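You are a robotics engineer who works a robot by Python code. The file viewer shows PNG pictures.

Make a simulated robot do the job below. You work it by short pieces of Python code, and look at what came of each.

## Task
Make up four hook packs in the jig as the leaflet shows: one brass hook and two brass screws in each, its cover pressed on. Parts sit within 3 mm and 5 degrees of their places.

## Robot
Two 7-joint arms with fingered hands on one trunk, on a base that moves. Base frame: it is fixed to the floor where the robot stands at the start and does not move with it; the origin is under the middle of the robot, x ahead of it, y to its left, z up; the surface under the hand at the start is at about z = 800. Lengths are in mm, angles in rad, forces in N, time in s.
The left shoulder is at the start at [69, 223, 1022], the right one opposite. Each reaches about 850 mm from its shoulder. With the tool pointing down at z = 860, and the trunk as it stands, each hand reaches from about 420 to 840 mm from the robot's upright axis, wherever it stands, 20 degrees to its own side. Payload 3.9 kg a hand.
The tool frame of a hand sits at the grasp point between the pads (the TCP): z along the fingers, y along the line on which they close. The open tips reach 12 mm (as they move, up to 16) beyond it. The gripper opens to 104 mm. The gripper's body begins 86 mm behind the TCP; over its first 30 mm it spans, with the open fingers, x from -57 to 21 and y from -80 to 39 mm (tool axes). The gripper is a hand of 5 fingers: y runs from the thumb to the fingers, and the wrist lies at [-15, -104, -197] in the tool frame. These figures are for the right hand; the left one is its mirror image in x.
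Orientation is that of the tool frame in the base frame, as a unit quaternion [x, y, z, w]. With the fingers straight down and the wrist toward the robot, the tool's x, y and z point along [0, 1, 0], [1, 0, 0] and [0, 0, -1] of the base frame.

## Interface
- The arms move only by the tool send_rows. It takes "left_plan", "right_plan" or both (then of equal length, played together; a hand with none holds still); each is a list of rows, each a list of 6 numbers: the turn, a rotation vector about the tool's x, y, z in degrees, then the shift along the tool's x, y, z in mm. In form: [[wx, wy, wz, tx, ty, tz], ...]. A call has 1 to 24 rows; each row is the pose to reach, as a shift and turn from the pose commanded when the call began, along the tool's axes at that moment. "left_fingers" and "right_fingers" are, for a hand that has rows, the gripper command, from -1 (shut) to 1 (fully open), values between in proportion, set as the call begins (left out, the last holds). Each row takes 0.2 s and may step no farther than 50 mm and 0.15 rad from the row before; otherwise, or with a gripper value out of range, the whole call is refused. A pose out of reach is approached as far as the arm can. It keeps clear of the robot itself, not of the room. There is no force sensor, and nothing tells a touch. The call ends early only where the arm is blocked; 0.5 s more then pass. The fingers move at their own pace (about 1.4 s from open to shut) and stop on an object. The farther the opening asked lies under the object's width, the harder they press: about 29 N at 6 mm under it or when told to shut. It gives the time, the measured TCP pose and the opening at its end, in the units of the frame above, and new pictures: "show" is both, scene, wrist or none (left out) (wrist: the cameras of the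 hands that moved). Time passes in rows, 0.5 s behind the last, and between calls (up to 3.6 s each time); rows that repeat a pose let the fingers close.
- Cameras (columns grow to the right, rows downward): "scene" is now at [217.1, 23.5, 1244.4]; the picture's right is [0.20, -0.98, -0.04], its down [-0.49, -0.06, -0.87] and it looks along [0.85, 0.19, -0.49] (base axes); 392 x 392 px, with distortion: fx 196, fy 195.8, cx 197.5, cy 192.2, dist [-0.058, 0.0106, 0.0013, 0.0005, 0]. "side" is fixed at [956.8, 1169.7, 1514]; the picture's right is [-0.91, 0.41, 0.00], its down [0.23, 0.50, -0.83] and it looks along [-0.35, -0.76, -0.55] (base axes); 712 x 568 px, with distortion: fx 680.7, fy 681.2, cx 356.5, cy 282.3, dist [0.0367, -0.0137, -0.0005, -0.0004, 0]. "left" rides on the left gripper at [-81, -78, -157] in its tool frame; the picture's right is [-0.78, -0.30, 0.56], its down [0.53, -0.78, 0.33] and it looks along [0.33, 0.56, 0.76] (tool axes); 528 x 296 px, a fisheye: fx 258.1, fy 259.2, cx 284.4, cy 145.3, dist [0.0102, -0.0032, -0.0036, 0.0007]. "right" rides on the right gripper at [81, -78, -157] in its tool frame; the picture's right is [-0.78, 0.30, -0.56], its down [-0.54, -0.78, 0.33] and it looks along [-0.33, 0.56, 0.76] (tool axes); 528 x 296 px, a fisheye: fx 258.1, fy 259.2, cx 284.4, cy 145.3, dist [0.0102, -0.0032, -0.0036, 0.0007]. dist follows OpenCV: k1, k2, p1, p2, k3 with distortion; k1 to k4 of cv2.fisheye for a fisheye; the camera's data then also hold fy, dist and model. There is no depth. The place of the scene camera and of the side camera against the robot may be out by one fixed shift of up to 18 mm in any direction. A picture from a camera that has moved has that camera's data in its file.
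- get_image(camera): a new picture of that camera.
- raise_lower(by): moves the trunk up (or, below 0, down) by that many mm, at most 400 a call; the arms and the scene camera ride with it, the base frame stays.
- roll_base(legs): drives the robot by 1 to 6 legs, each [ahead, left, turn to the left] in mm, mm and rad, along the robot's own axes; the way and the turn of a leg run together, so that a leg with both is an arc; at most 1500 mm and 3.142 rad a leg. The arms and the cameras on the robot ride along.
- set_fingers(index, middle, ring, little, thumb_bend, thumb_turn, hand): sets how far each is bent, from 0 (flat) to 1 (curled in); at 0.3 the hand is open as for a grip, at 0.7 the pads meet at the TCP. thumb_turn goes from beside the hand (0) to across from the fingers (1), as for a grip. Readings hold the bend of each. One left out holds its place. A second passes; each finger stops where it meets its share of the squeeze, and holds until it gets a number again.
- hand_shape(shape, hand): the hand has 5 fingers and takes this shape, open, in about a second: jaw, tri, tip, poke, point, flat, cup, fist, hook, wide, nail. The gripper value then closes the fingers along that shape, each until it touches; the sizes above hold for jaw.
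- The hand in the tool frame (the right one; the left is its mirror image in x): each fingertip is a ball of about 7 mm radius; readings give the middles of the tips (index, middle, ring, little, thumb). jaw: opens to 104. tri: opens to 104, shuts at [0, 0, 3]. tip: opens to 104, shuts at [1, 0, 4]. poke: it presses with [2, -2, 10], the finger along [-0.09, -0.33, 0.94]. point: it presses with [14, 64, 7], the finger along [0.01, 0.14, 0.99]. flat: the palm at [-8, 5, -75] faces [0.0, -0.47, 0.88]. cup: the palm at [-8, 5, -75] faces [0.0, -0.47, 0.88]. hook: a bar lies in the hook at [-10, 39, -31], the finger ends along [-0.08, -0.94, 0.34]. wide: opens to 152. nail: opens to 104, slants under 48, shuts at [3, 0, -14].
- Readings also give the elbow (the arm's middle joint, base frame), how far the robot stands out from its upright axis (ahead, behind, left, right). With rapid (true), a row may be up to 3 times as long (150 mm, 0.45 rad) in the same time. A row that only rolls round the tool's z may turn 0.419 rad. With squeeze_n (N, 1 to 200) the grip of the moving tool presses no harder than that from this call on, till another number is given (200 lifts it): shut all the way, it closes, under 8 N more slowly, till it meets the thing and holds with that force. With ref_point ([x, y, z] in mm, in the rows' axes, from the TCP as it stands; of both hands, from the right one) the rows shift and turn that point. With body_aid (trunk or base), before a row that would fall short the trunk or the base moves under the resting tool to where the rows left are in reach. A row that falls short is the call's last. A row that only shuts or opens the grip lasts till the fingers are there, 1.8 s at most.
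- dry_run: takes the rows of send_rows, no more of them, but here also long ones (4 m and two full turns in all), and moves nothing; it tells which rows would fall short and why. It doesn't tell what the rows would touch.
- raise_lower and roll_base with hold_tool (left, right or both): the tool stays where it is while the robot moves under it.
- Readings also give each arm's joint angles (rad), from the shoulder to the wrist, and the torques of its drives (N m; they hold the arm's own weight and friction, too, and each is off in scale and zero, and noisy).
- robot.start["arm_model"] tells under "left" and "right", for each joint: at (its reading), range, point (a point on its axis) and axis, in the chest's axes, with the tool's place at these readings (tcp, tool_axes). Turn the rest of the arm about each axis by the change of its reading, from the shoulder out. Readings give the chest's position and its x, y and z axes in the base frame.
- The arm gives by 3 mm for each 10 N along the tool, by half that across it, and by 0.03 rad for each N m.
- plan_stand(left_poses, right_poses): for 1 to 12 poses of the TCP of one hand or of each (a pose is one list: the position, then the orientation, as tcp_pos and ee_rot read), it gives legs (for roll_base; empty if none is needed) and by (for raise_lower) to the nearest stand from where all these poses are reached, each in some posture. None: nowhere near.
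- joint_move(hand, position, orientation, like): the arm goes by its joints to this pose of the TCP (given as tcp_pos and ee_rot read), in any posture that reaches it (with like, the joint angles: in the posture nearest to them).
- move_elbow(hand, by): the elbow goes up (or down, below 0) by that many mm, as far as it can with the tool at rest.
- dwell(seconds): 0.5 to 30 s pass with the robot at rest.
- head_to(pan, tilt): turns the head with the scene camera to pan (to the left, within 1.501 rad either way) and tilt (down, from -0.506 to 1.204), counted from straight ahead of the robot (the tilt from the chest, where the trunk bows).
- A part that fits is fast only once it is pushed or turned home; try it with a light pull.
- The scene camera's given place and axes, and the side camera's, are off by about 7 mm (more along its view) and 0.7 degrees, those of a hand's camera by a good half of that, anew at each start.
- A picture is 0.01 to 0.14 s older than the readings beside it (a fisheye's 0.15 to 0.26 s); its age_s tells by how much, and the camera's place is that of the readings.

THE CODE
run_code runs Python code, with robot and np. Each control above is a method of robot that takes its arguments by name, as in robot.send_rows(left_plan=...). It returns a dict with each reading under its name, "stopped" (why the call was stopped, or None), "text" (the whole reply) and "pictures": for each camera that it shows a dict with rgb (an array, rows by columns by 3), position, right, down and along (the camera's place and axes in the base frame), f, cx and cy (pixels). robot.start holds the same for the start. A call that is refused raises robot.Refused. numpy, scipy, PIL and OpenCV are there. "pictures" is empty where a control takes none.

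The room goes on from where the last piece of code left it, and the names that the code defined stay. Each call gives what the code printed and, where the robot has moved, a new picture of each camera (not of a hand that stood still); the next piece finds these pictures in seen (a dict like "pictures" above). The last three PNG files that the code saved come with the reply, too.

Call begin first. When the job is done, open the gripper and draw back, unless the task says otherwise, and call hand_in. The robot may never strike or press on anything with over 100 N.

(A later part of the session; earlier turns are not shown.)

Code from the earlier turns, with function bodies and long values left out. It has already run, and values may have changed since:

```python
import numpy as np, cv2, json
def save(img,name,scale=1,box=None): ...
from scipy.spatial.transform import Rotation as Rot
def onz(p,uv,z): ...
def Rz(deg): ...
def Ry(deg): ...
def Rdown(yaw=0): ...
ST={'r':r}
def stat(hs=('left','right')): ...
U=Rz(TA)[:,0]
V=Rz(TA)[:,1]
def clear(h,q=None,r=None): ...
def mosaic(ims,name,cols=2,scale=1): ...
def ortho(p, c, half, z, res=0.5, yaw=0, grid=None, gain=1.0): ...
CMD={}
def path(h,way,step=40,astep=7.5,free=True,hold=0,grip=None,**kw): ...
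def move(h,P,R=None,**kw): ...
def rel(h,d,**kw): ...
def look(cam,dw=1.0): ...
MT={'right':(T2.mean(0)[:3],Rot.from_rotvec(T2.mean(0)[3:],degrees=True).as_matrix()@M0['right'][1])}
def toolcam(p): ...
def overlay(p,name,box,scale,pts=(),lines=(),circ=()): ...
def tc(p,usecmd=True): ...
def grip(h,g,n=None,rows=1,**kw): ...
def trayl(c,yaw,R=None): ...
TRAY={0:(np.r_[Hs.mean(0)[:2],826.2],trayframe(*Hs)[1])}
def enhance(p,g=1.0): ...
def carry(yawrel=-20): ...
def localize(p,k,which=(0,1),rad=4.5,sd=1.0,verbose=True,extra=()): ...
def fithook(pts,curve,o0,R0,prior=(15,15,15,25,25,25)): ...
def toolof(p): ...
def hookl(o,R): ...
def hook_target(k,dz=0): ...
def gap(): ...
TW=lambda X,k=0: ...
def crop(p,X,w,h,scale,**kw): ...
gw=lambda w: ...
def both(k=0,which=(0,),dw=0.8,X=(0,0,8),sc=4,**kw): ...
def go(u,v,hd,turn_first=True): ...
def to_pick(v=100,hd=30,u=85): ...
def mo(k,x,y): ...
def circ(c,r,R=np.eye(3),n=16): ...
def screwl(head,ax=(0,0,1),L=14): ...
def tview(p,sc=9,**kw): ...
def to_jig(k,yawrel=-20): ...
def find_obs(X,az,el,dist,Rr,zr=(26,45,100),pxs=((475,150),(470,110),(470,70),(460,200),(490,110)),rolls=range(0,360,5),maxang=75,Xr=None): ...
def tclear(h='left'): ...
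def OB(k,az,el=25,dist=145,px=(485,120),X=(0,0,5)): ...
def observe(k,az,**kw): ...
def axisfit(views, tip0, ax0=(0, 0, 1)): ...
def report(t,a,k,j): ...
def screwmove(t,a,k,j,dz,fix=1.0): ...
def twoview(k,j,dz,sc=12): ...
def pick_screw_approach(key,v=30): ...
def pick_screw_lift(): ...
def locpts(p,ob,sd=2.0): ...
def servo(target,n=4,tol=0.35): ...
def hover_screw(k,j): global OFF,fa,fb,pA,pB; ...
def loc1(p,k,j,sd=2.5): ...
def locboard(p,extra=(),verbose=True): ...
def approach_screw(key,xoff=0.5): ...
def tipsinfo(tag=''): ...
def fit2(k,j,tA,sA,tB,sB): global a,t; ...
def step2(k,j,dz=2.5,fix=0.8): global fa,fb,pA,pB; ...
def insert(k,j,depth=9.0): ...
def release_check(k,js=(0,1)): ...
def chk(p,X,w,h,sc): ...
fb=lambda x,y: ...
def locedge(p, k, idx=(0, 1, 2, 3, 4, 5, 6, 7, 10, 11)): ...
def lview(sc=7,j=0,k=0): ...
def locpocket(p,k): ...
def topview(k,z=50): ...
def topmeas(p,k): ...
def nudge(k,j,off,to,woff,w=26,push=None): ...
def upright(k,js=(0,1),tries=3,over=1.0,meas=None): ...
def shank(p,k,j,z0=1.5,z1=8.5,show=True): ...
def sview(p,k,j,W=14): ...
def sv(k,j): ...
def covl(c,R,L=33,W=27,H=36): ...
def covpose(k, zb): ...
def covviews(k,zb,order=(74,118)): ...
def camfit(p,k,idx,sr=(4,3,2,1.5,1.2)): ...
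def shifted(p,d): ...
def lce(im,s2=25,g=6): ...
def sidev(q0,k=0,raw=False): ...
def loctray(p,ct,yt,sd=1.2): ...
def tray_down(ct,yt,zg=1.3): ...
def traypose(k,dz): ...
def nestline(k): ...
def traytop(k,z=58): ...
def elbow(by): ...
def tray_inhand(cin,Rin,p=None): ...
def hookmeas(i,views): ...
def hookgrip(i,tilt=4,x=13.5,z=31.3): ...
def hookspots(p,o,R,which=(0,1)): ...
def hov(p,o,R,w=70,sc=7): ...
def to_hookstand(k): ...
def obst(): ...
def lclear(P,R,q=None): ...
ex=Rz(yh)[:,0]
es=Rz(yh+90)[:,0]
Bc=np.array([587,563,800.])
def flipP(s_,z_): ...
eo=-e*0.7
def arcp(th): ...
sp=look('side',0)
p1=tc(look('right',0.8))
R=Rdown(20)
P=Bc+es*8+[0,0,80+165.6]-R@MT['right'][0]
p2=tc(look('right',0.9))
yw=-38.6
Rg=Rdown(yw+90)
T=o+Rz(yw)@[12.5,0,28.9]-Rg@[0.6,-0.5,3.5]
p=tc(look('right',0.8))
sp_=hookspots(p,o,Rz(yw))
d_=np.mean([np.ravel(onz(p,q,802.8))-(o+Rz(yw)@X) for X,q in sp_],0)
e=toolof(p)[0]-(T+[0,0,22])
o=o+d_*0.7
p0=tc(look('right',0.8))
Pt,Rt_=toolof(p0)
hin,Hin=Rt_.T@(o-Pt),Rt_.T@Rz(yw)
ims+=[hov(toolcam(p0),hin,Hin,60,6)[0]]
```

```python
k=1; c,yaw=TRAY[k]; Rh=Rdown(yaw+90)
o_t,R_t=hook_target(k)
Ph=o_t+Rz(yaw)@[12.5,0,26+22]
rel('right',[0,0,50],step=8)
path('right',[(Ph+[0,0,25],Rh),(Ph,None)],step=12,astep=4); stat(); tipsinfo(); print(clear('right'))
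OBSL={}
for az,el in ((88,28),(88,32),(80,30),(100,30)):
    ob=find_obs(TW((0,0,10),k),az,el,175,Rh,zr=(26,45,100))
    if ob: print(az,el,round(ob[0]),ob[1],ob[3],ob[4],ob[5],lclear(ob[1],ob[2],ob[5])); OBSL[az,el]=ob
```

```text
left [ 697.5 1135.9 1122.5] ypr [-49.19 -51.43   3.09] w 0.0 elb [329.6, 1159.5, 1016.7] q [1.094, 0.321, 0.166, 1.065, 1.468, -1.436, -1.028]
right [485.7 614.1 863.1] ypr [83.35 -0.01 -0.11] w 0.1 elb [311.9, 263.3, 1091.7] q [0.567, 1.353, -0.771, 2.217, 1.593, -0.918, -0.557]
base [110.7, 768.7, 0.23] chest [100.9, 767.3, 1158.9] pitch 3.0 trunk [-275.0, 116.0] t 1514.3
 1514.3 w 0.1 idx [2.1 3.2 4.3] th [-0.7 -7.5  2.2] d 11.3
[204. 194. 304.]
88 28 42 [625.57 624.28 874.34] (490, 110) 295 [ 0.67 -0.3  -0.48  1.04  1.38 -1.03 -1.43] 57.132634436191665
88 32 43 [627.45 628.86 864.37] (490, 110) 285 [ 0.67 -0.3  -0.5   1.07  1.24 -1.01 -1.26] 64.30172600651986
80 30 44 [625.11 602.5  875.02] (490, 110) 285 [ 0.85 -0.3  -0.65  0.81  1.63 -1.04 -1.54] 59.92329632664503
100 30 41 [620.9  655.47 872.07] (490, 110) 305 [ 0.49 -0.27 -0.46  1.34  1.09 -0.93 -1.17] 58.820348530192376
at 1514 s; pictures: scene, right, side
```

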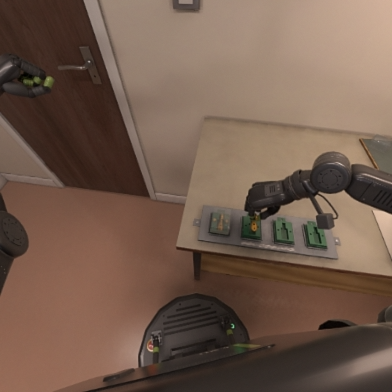

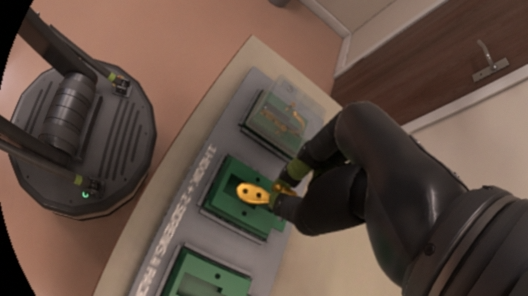

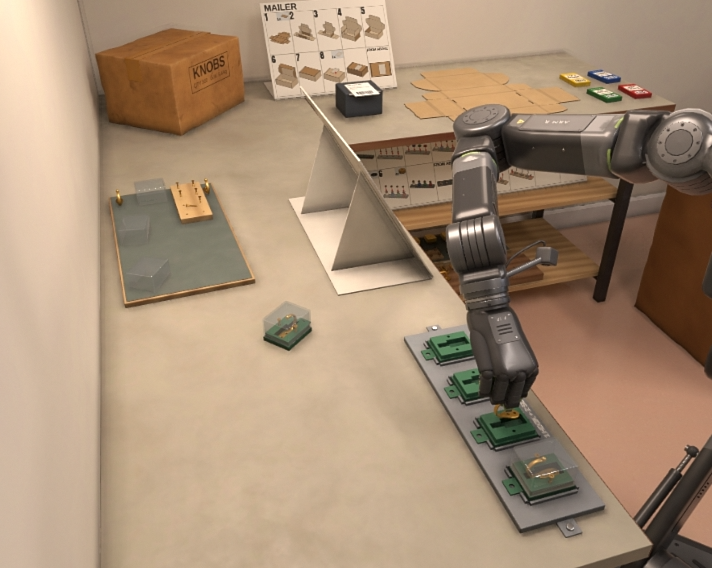

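```python
ob=find_obs(TW((0,0,12),k),88,22,175,Rh,zr=(26,45,100)); print(round(ob[0]),ob[1],ob[3],ob[4],ob[5],lclear(ob[1],ob[2],ob[5]))
def left_in(P,R):
    way=[(P+V*90+U*20+[0,0,120],R),(P+V*35+U*5+[0,0,30],R),(P,R)]
    for Pw,Rw in way: assert lclear(Pw,Rw)>12
    path('left',way); print('gap',gap(),'tclear',tclear(),'lclear',lclear(*CMD['left'],ST['r']['left_joint angles']))
left_in(ob[1],ob[2])
pl=tc(look('left',0.9)); pr=tc(look('right',0))
A,fl_=crop(pl,TW((0,0,14),k),120,120,6); B,fr_=crop(pr,TW((0,0,14),k),90,90,8)
mosaic([A,B],'a.png',2)
```

```text
43 [626.48 628.67 871.21] (490, 110) 300 [ 0.66 -0.3  -0.44  0.98  1.5  -1.03 -1.52] 49.84872224063328
gap 44.223406040342766 tclear 124 lclear 49.39718682223837
at 1520 s; pictures: scene, left, side, a.png
```

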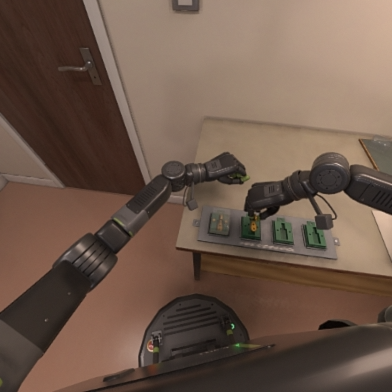

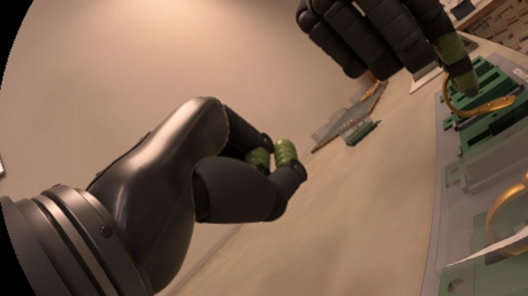

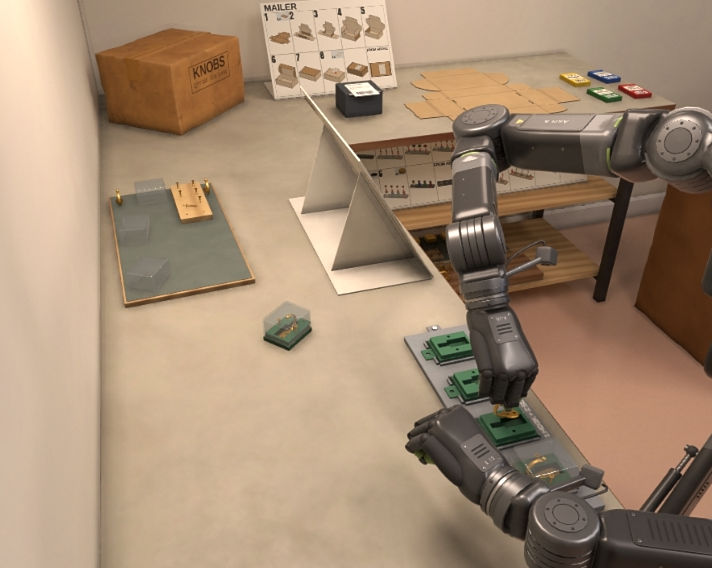

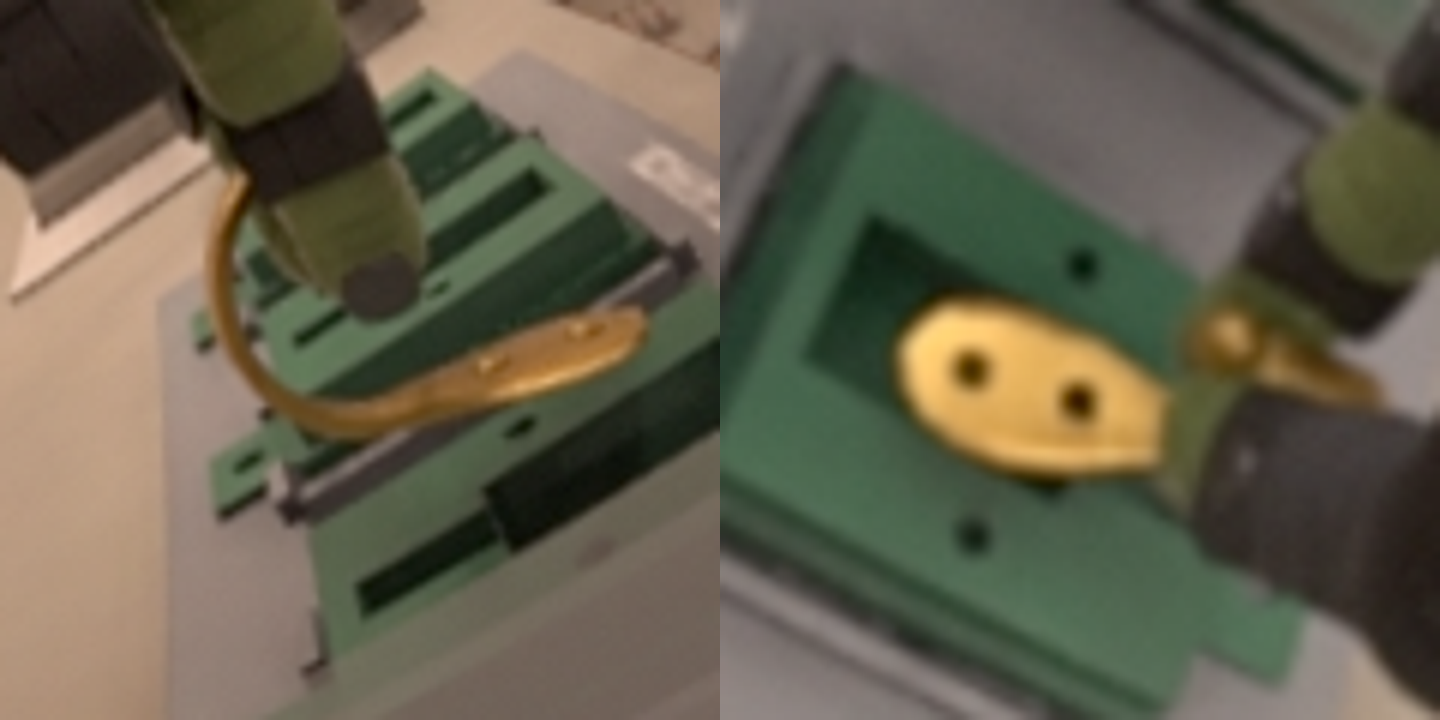

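```python
from scipy.interpolate import splprep,splev
tck,_=splprep(np.array([(0,1.3),(10,1.2),(17.2,1.9),(23.7,6.0),(27.2,12.9),(26.6,20.3),(21.8,27.0),(15.8,30.2),(11.2,30.9),(7.4,31.1)]).T,s=0.1)
xs,zs=splev(np.linspace(0,1,70),tck); CL=np.c_[xs,0*xs,zs]; HPROF=np.c_[xs,zs][::-1][:58:5]
pr2=localize(pr,k,which=(0,1),sd=1.5)
pl2=localize(pl,k,which=(1,),sd=1.5,extra=[(TW((26,-4.8,0),k),fl_(357,587)),(TW((26,4.8,0),k),fl_(363,616)),(TW((8,9.9,0),k),fl_(512,552))])
fr2=lambda x,y:fr_(x-720,y)
o0=CMD['right'][0]+Rz(yaw)@[-12,0,-24]
oh,Rhk=fithook([(pr2,(0,0,2.8),fr2(1079,401)),(pr2,(-12.1,0,2.8),fr2(972,370)),(pr2,(7.4,0,31.1),fr2(1222,340)),(pl2,(0,0,2.8),fl_(492,364)),(pl2,(-12.1,0,2.8),fl_(585,328))],
  [(pl2,[fl_(*q) for q in ((238,192),(222,240),(222,290),(240,345),(275,393),(320,420),(370,418))])],o0,Rz(yaw))
def hrep(oh,Rhk,k):
    o_t,R_t=hook_target(k); print('hook-target',R_t.T@(oh-o_t),'rot xyz',Rot.from_matrix(R_t.T@Rhk).as_rotvec(degrees=True))
    for nm,X in (('heel',(-19.9,0,0)),('back',(28.9,0,13)),('cbot',(15,0,0)),('top',(12,0,31))): print(nm,R_t.T@(oh+Rhk@X-TRAY[k][0]),end=' ')
    print()
hrep(oh,Rhk,k); Pt=toolof(pr2)[0]; print('tcp',Rz(yaw).T@(Pt-c))
mosaic([crop(q,TW((0,0,14),k),w,w,sc,lines=hookl(oh,Rhk)[0]+trayl(c,yaw)[0][:2],pts=hookl(oh,Rhk)[1])[0] for q,w,sc in ((pl2,120,6),(pr2,90,8))],'a.png',2)
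```

```text
loc right 2 [-0.06  2.8  -1.56] [ 0.04  0.17 -0.04 -0.18]
loc left 4 [-0.09  1.91  2.15] [-0.29 -1.18  0.27  0.35  0.13  0.95 -0.15 -0.25]
fit [  4.59  -3.65  -3.09  -1.68 -15.72   7.94] sd [0.22 0.46 0.24 1.63 0.85 2.42] res [ 0.6  0.1  0.5 -0.4  1.   0.8 -0.5 -0.5 -0.2  0.3  4.   2.5  0.9  0.2  0.1  1.2  0.2]
hook-target [ 5.55 -3.16 20.49] rot xyz [  0.13 -15.81   7.94]
heel [-18.01  -5.87   6.08] back [24.95  0.49 31.85] cbot [15.24 -1.12 15.56] top [ 3.96 -2.19 44.58] 
tcp [ 6.47 -1.22 40.1 ]
at 1520 s; pictures: a.png
```

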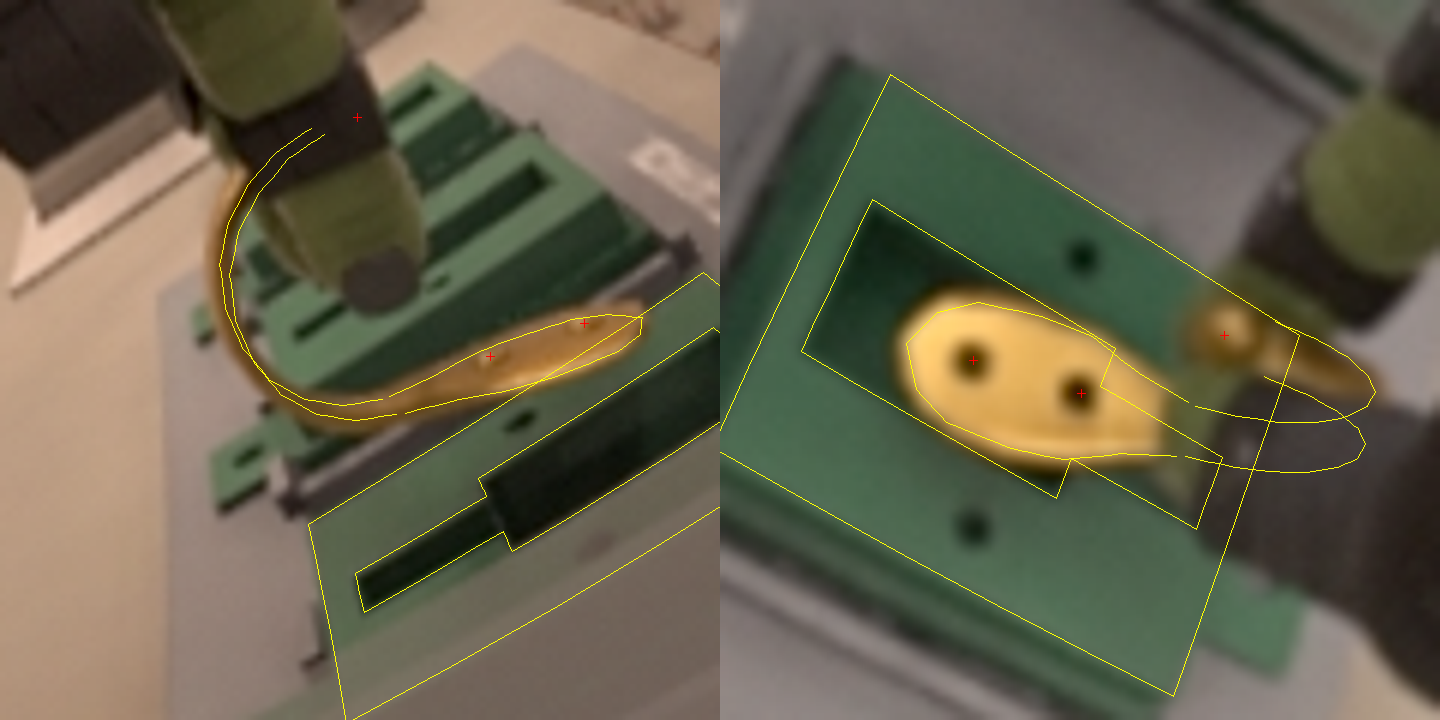

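```python
def hookmove(oh,Rhk,Pt,o_to,R_to,step=3,astep=2):
    D=R_to@Rhk.T; P,R=CMD['right']; Pn=P+(o_to+D@(Pt-oh)-Pt)
    path('right',[(Pn,D@R)],step=step,astep=astep,free=False)
o_t,R_t=hook_target(k)
R_to=R_t@Ry(-7); o_to=o_t+R_t@[0,0,15.5]
hookmove(oh,Rhk,Pt,o_to,R_to); print(gap())
def hviews(k,X=(0,0,8)):
    global pl,pr,fl_,fr2
    pl=tc(look('left',0.9)); pr=tc(look('right',0))
    pl=shifted(pl,pl2['loc']); pl['loc']=pl2['loc']
    A,fl_=crop(pl,TW(X,k),120,120,6); B,fr_=crop(pr,TW(X,k),90,90,8); fr2=lambda x,y:fr_(x-720,y)
    mosaic([A,B],'a.png',2)
hviews(k)
```

```text
34.92226951834793
at 1523 s; pictures: scene, right, side, a.png
```

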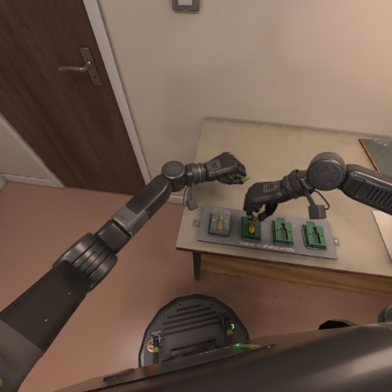

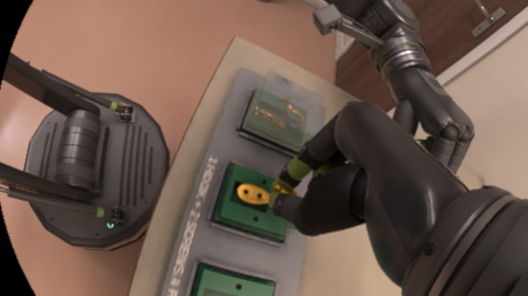

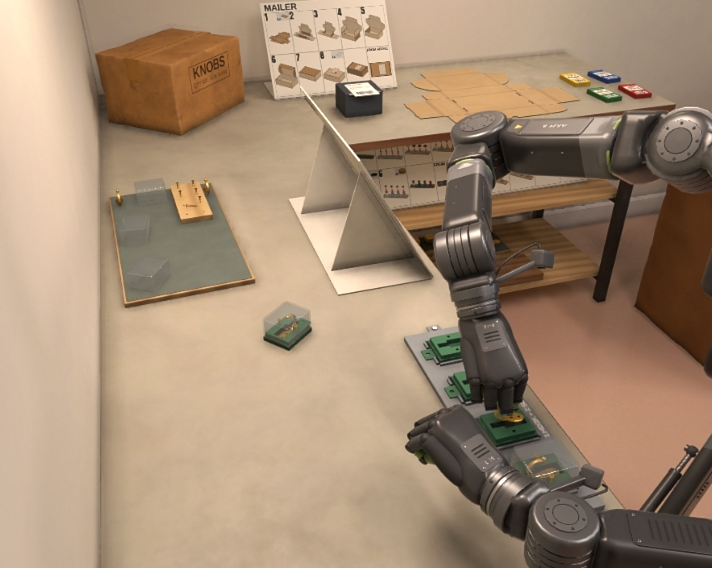

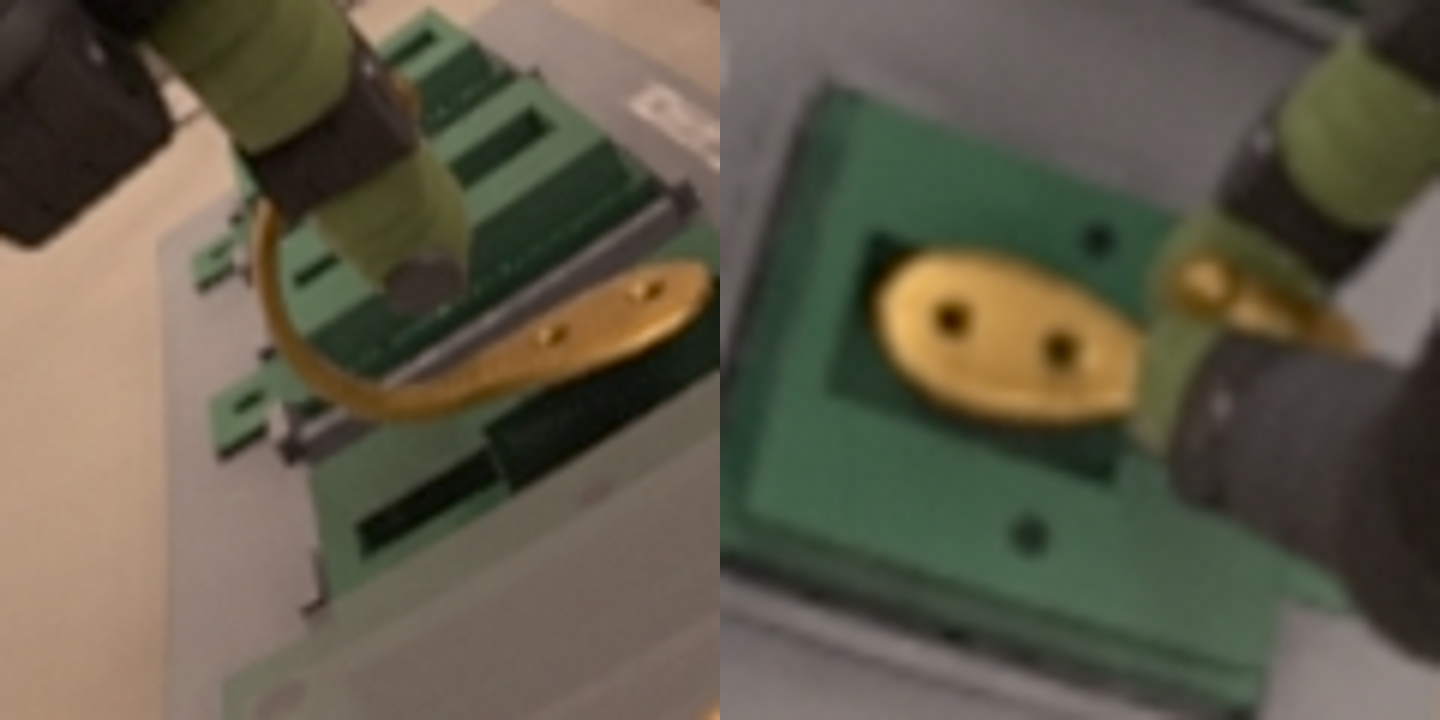

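```python
def refit(rp,lp,curve,o0,R0,which=(0,1)):
    global oh,Rhk,Pt,pr2
    pr2=localize(shifted(pr,pr2['loc']*0.7),k,which=which,sd=1.0) if False else None
    q=dict(pr); q['position']=pr['position']+LOCR; q['loc']=LOCR; pr2=localize(q,k,which=which,sd=1.0)
    X3=[(0,0,2.8),(-12.1,0,2.8),(7.4,0,31.1)]
    pts=[(pr2,X,fr2(*u_)) for X,u_ in zip(X3,rp) if u_]+[(pl,X,fl_(*u_)) for X,u_ in zip(X3,lp) if u_]
    oh,Rhk=fithook(pts,[(pl,[fl_(*q) for q in curve])],o0,R0); hrep(oh,Rhk,k); Pt=toolof(pr2)[0]; print('tcp',Rz(TRAY[k][1]).T@(Pt-TRAY[k][0]))
    mosaic([crop(q,TW((0,0,8),k),w,w,sc,lines=hookl(oh,Rhk)[0]+trayl(*TRAY[k])[0][:2],pts=hookl(oh,Rhk)[1])[0] for q,w,sc in ((pl,120,6),(pr2,90,8))],'a.png',2)
LOCR=np.array([0,2.5,-0.8])
refit([(1061,350),(952,319),(1200,283)],[(553,336),(647,290)],[(266,260),(280,325),(318,375),(365,400),(415,403)],o_to,R_to)
```

```text
loc right 2 [ 0.05 -2.45 -0.72] [ 0.05  0.04 -0.06  0.01]
fit [ 0.78  0.21  0.07 -0.72 -1.26 -0.27] sd [0.26 0.41 0.26 1.33 0.94 2.43] res [-0.2 -0.1 -0.4 -0.6  0.3  0.1 -1.5 -0.3 -1.1  0.4  1.6  0.7  0.1  0.2  0.1]
hook-target [ 0.75  0.3  15.57] rot xyz [-0.59 -8.33 -0.23]
heel [-23.54   0.37   3.68] back [22.86  0.34 23.62] cbot [10.99  0.25  8.74] top [ 3.53  0.59 38.98] 
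tcp [ 6.78  2.35 30.82]
at 1523 s; pictures: a.png
```

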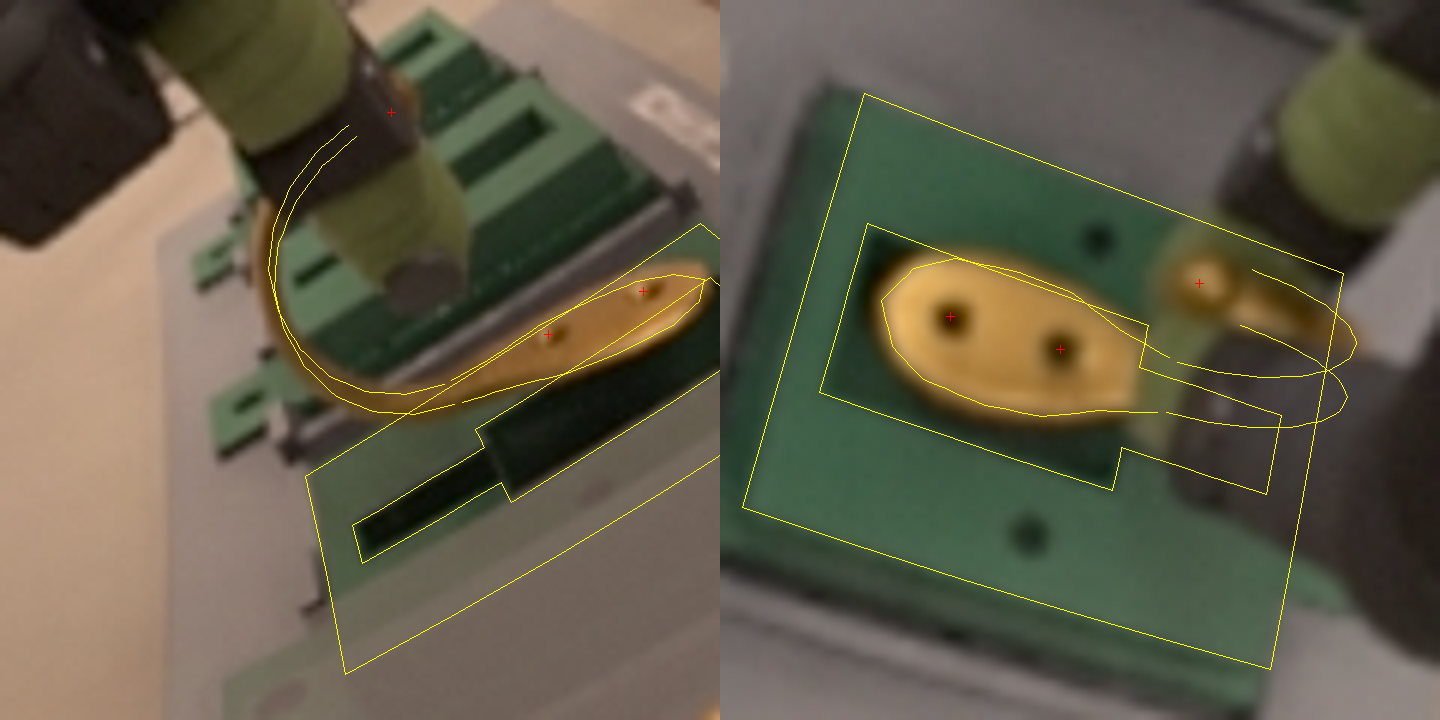

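```python
R_to=R_t@Ry(-3); o_to=o_t+R_t@[0.2,0,14]
hookmove(oh,Rhk,Pt,o_to,R_to); print(gap())
rel('right',[0,0,-9],step=1.5)
hviews(k)
```

```text
31.32890651538615
at 1526 s; pictures: scene, right, side, a.png
```

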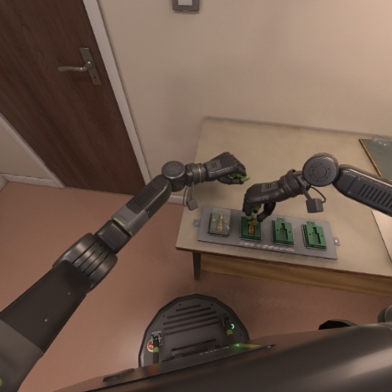

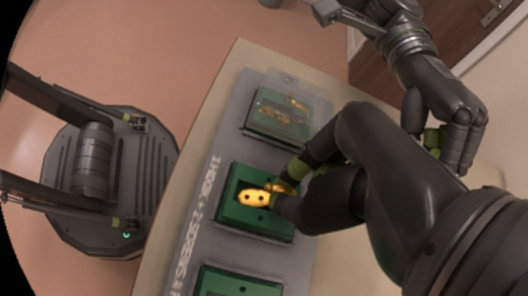

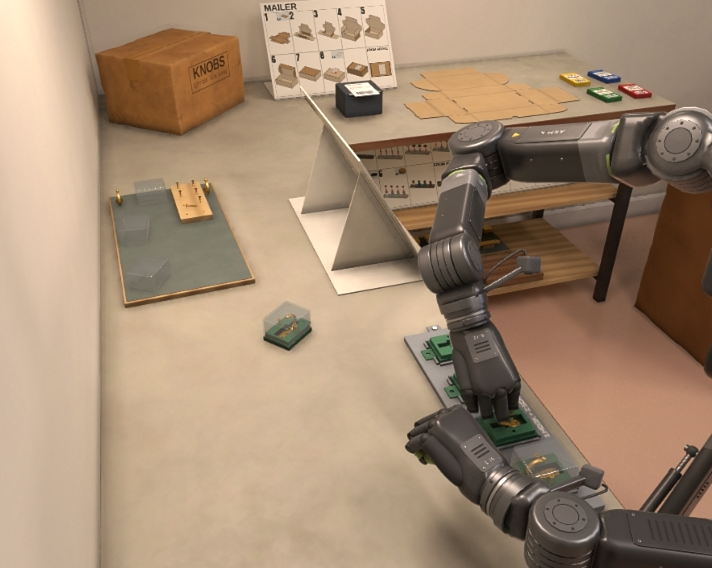

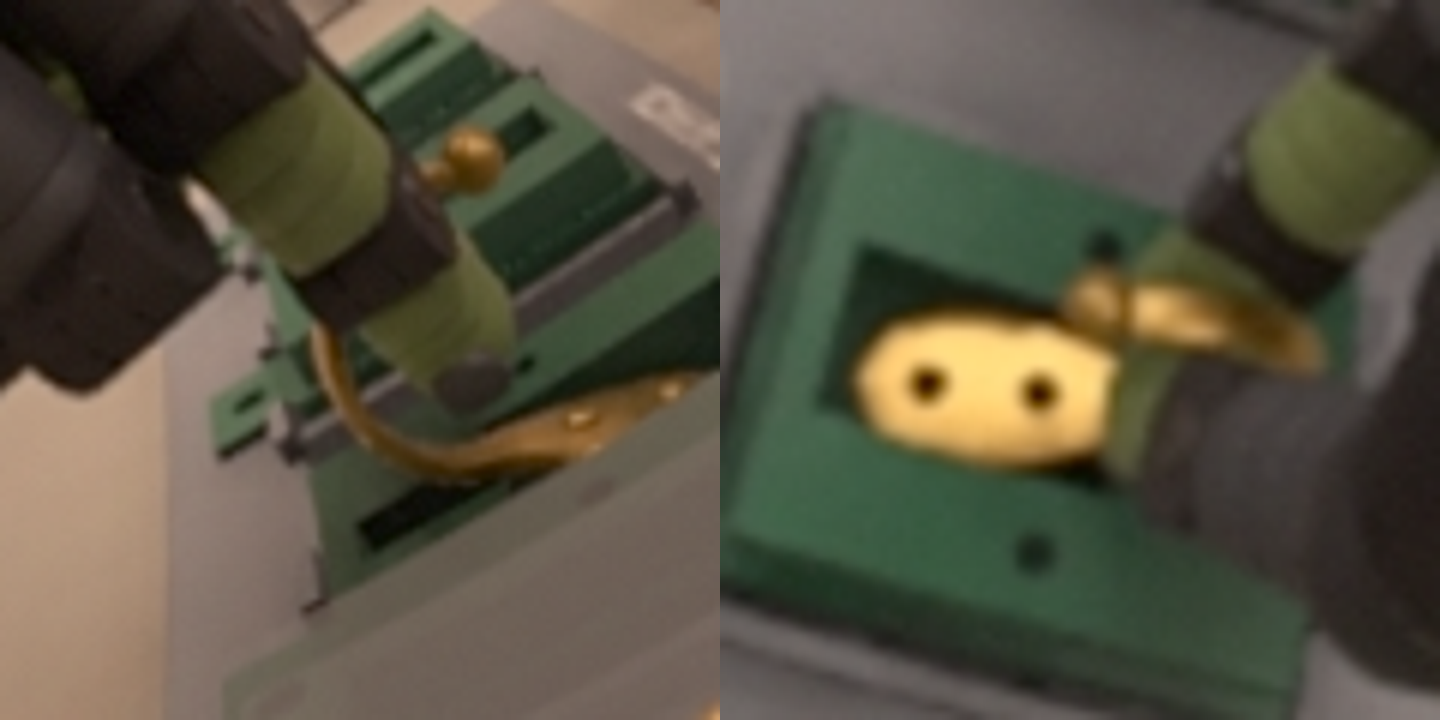

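```python
LOCR=np.array([0,1.0,-0.8])
refit([(1040,392),(928,384),(1093,300)],[(578,417),(674,388),(472,162)],[(322,345),(338,395),(372,440),(420,467),(470,473)],o_t+[0,0,6],R_t@Ry(-15),which=(1,))
```

```text
loc right 1 [-0.23 -0.18 -0.1 ] [-0.  0.]
fit [ 2.29 -0.19 -0.34 -0.42 -3.86  8.74] sd [0.22 0.47 0.28 1.12 0.86 2.83] res [ 0.1 -0.4 -0.4 -0.2  3.   0.2  0.1  0.3 -1.3  0.6 -0.5  3.   2.3  1.2  0.4  1.   2.6]
hook-target [2.3  0.07 5.66] rot xyz [  1.17 -18.85   8.7 ]
heel [-20.91  -2.82  -9.78] back [20.56  3.68 18.31] cbot [11.73  2.25  1.51] top [-1.01  0.43 29.87] 
tcp [ 7.98  3.12 19.92]
at 1526 s; pictures: a.png
```

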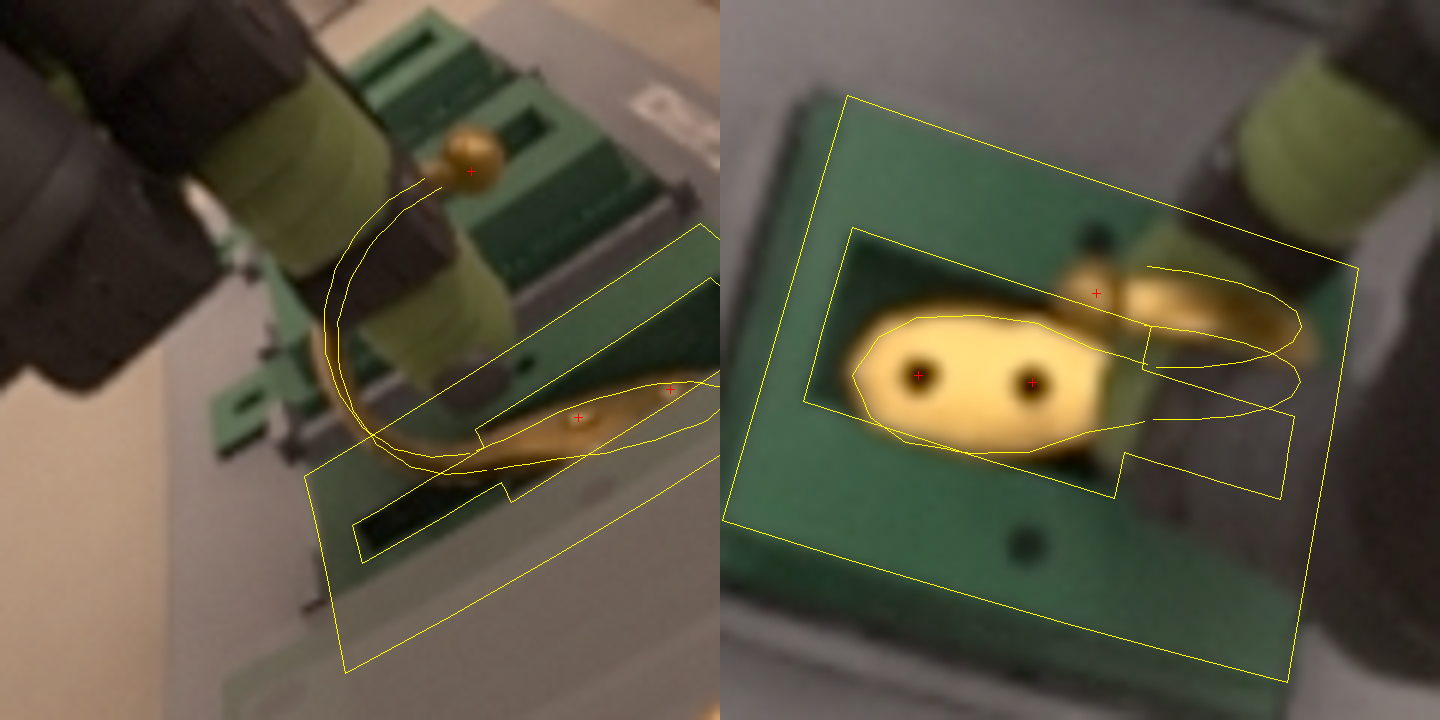

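```python
Rt=Rz(TRAY[k][1])
rel('right',Rt@[0,-2.3,0],step=0.5)
rel('right',Rt@[2.2,0,-3.6],step=0.6)
hviews(k)
```

```text
at 1531 s; pictures: scene, right, side, a.png
```

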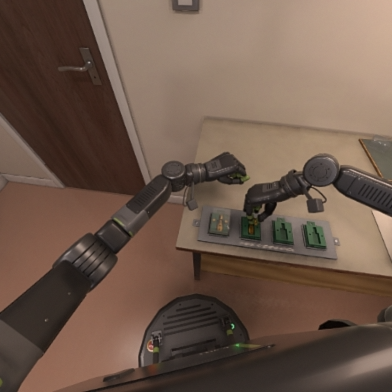

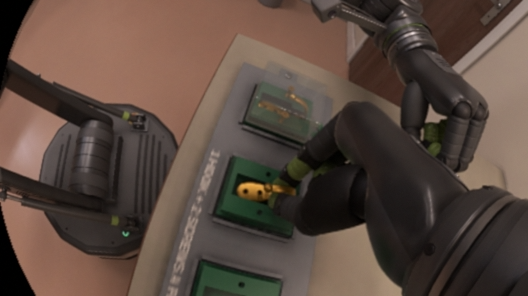

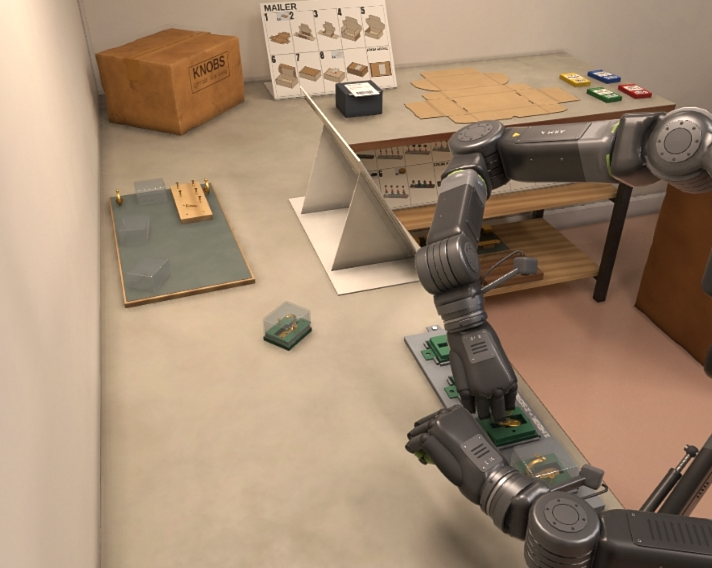

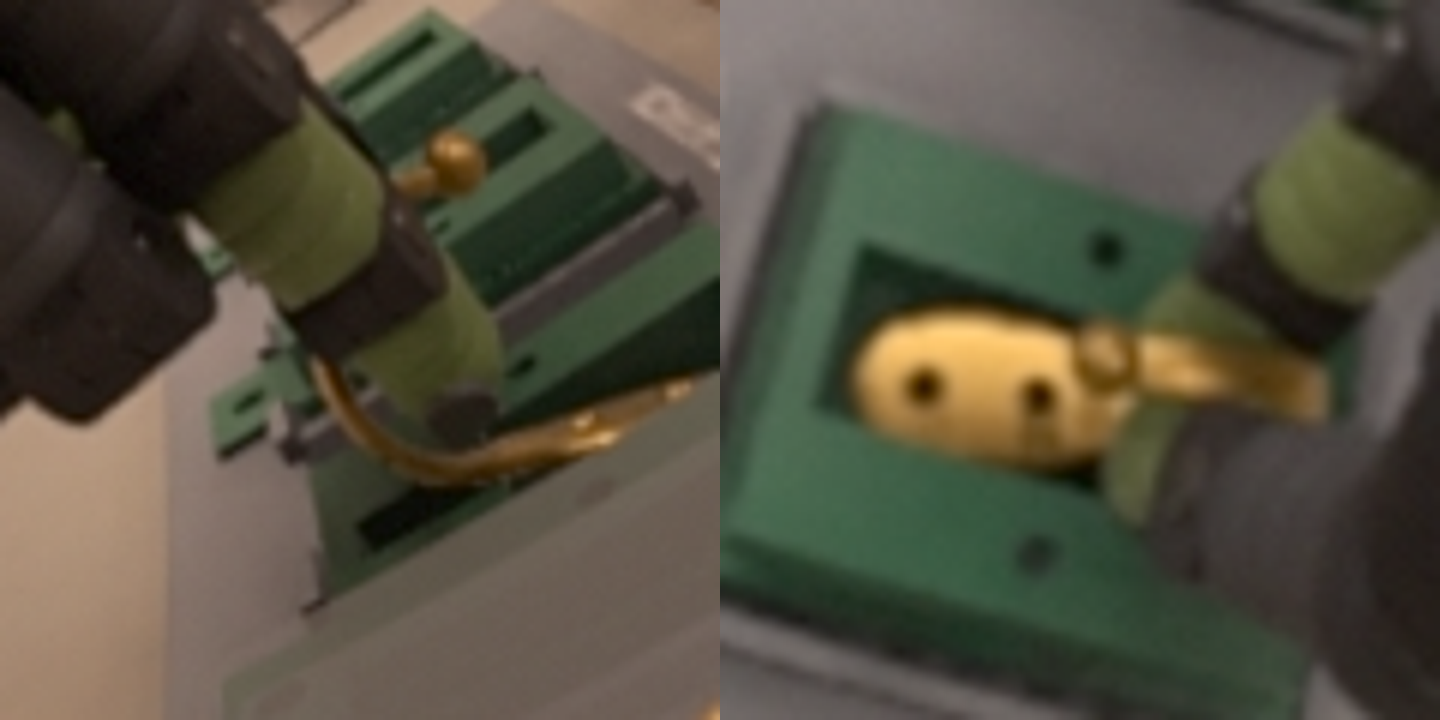

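```python
refit([(1040,398),(926,388),(1105,356)],[(582,421),(678,390),(456,163)],[(322,375),(345,418),(380,452),(425,473),(470,474)],oh,Rhk)
```

```text
loc right 2 [-0.85 -0.66  0.65] [ 0.09 -0.11 -0.1   0.11]
fit [-0.27  0.   -0.78  9.72  2.07  1.06] sd [0.23 0.43 0.26 0.99 0.74 3.02] res [-0.3 -0.1 -0.4 -0.5  0.5 -0.  -0.3  0.2 -1.6  0.5 -0.6  4.6  2.2  1.1  0.1  0.6  0.8]
hook-target [2.03 0.04 4.88] rot xyz [ 10.89 -16.35   8.13]
heel [-21.47  -2.18  -9.94] back [21.43  0.6  16.57] cbot [11.68  1.72  0.26] top [ 0.59 -4.99 28.58] 
tcp [10.37 -0.52 16.79]
at 1531 s; pictures: a.png
```

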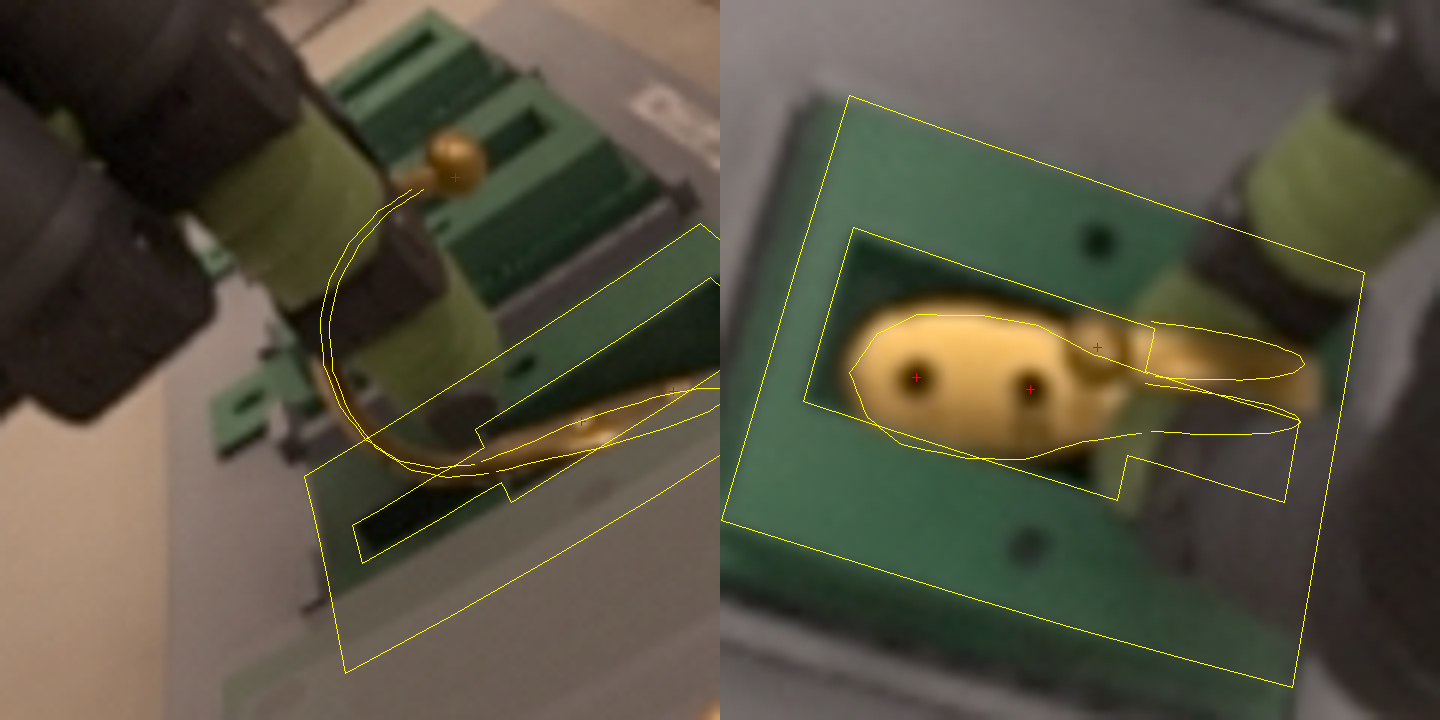

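```python
rel('right',Rt@[-2.0,0,4.6],step=0.7)
rel('right',Rt@[-4.4,0.5,0],step=0.6)
hviews(k)
```

```text
at 1535 s; pictures: scene, right, side, a.png
```

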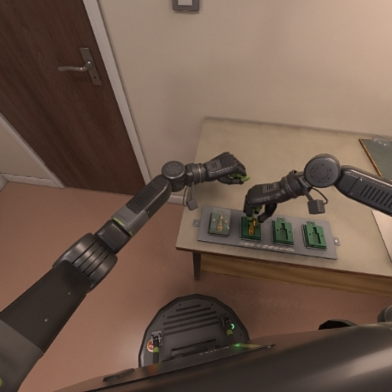

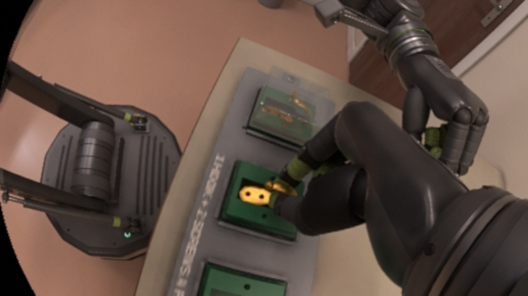

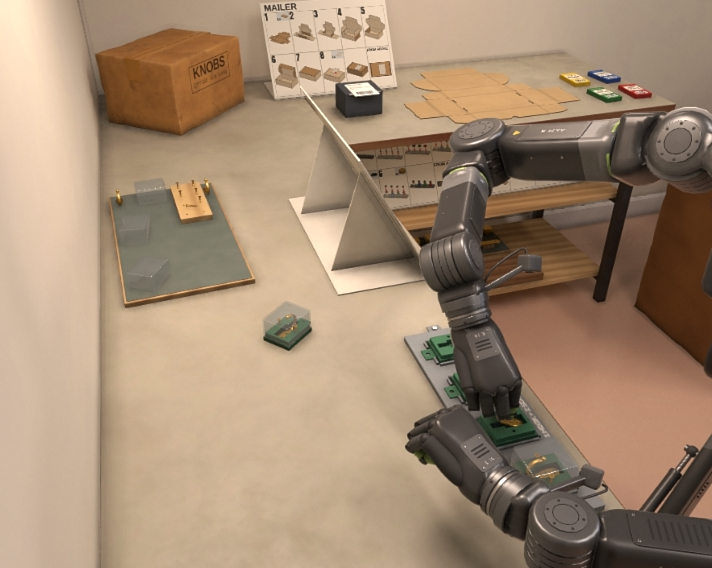

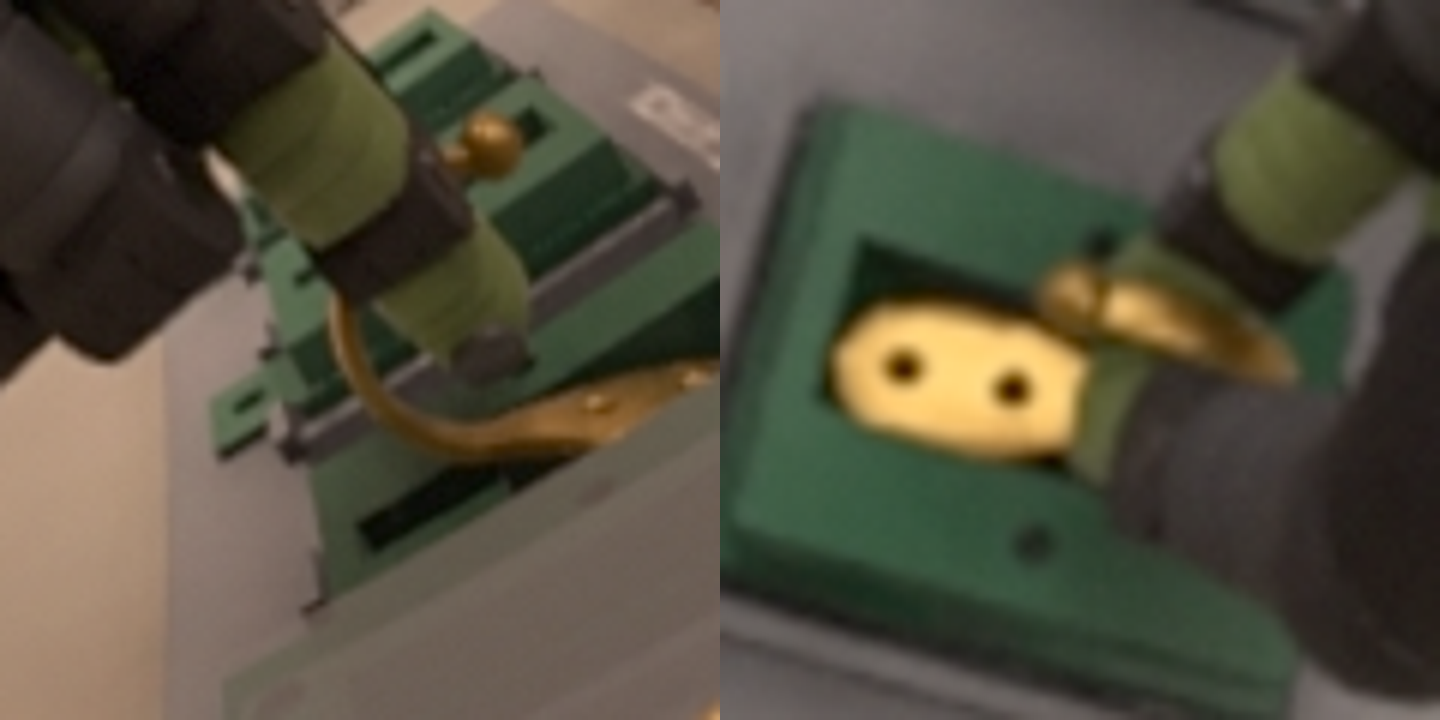

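```python
refit([(1014,388),(903,367),(1072,298)],[(596,402),(692,377),(490,146)],[(342,325),(358,380),(392,422),(440,447),(490,450)],oh,Rhk,which=(1,))
```

```text
loc right 1 [-0.62 -0.58 -0.32] [-0.01  0.01]
fit [-2.47 -0.53  0.72 -7.96 -2.06 -5.04] sd [0.21 0.68 0.31 1.41 0.98 3.38] res [ 0.1 -1.3 -0.2  0.3  1.2  0.2  0.1  0.3 -0.6  0.4 -0.5  2.6  1.3  1.   0.4  0.9  1.6]
hook-target [-0.36 -0.77  5.6 ] rot xyz [  2.35 -19.14   4.49]
heel [-23.7   -2.16  -9.95] back [18.02  0.57 18.38] cbot [9.16 0.28 1.53] top [-3.76 -1.57 29.81] 
tcp [ 4.96  0.17 20.27]
at 1535 s; pictures: a.png
```

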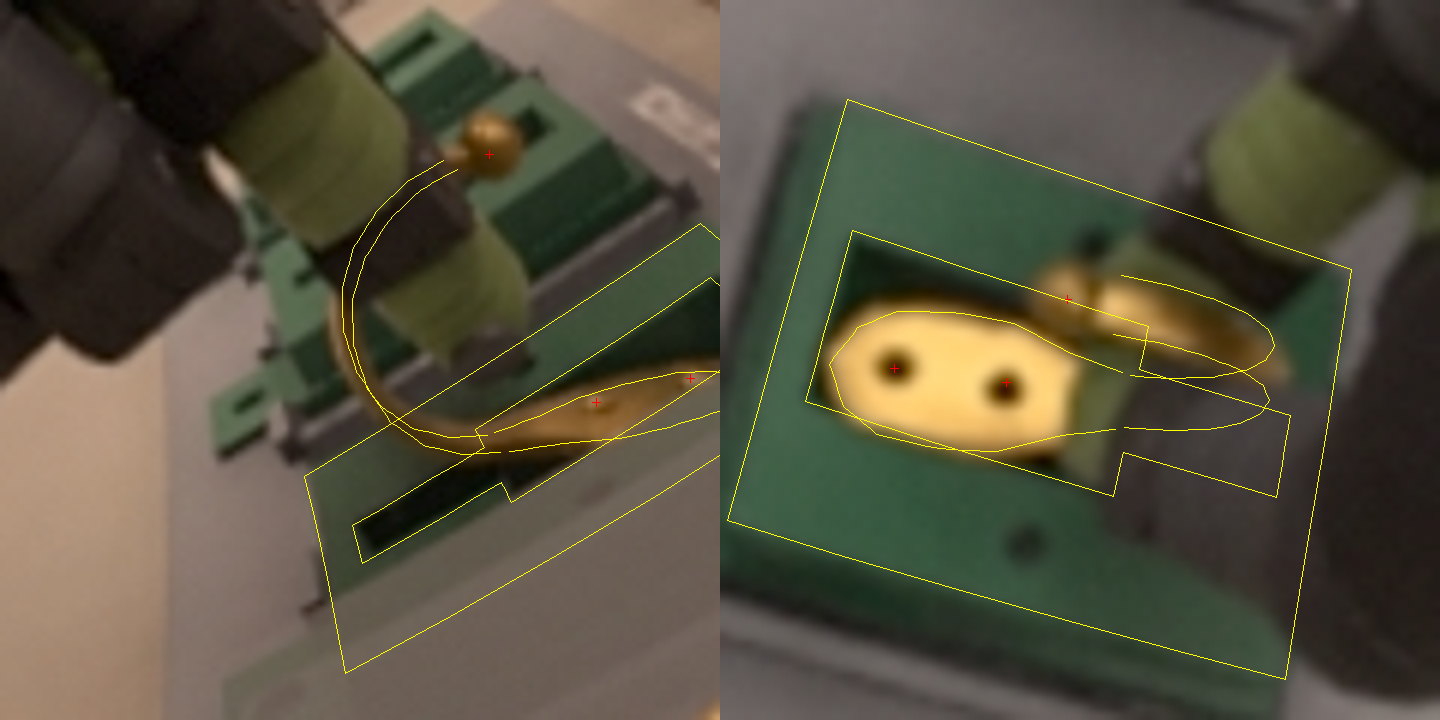

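```python
rel('right',Rt@[3.0,0,-3.2],step=0.6)
pa=tc(look('left',0.6))
rel('right',Rt@[3.8,0,-4.0],step=0.6)
hviews(k); save(crop(shifted(pa,pl2['loc']),TW((0,0,8),k),120,120,6)[0],'b.png')
```

```text
at 1541 s; pictures: scene, right, side, a.png, b.png
```

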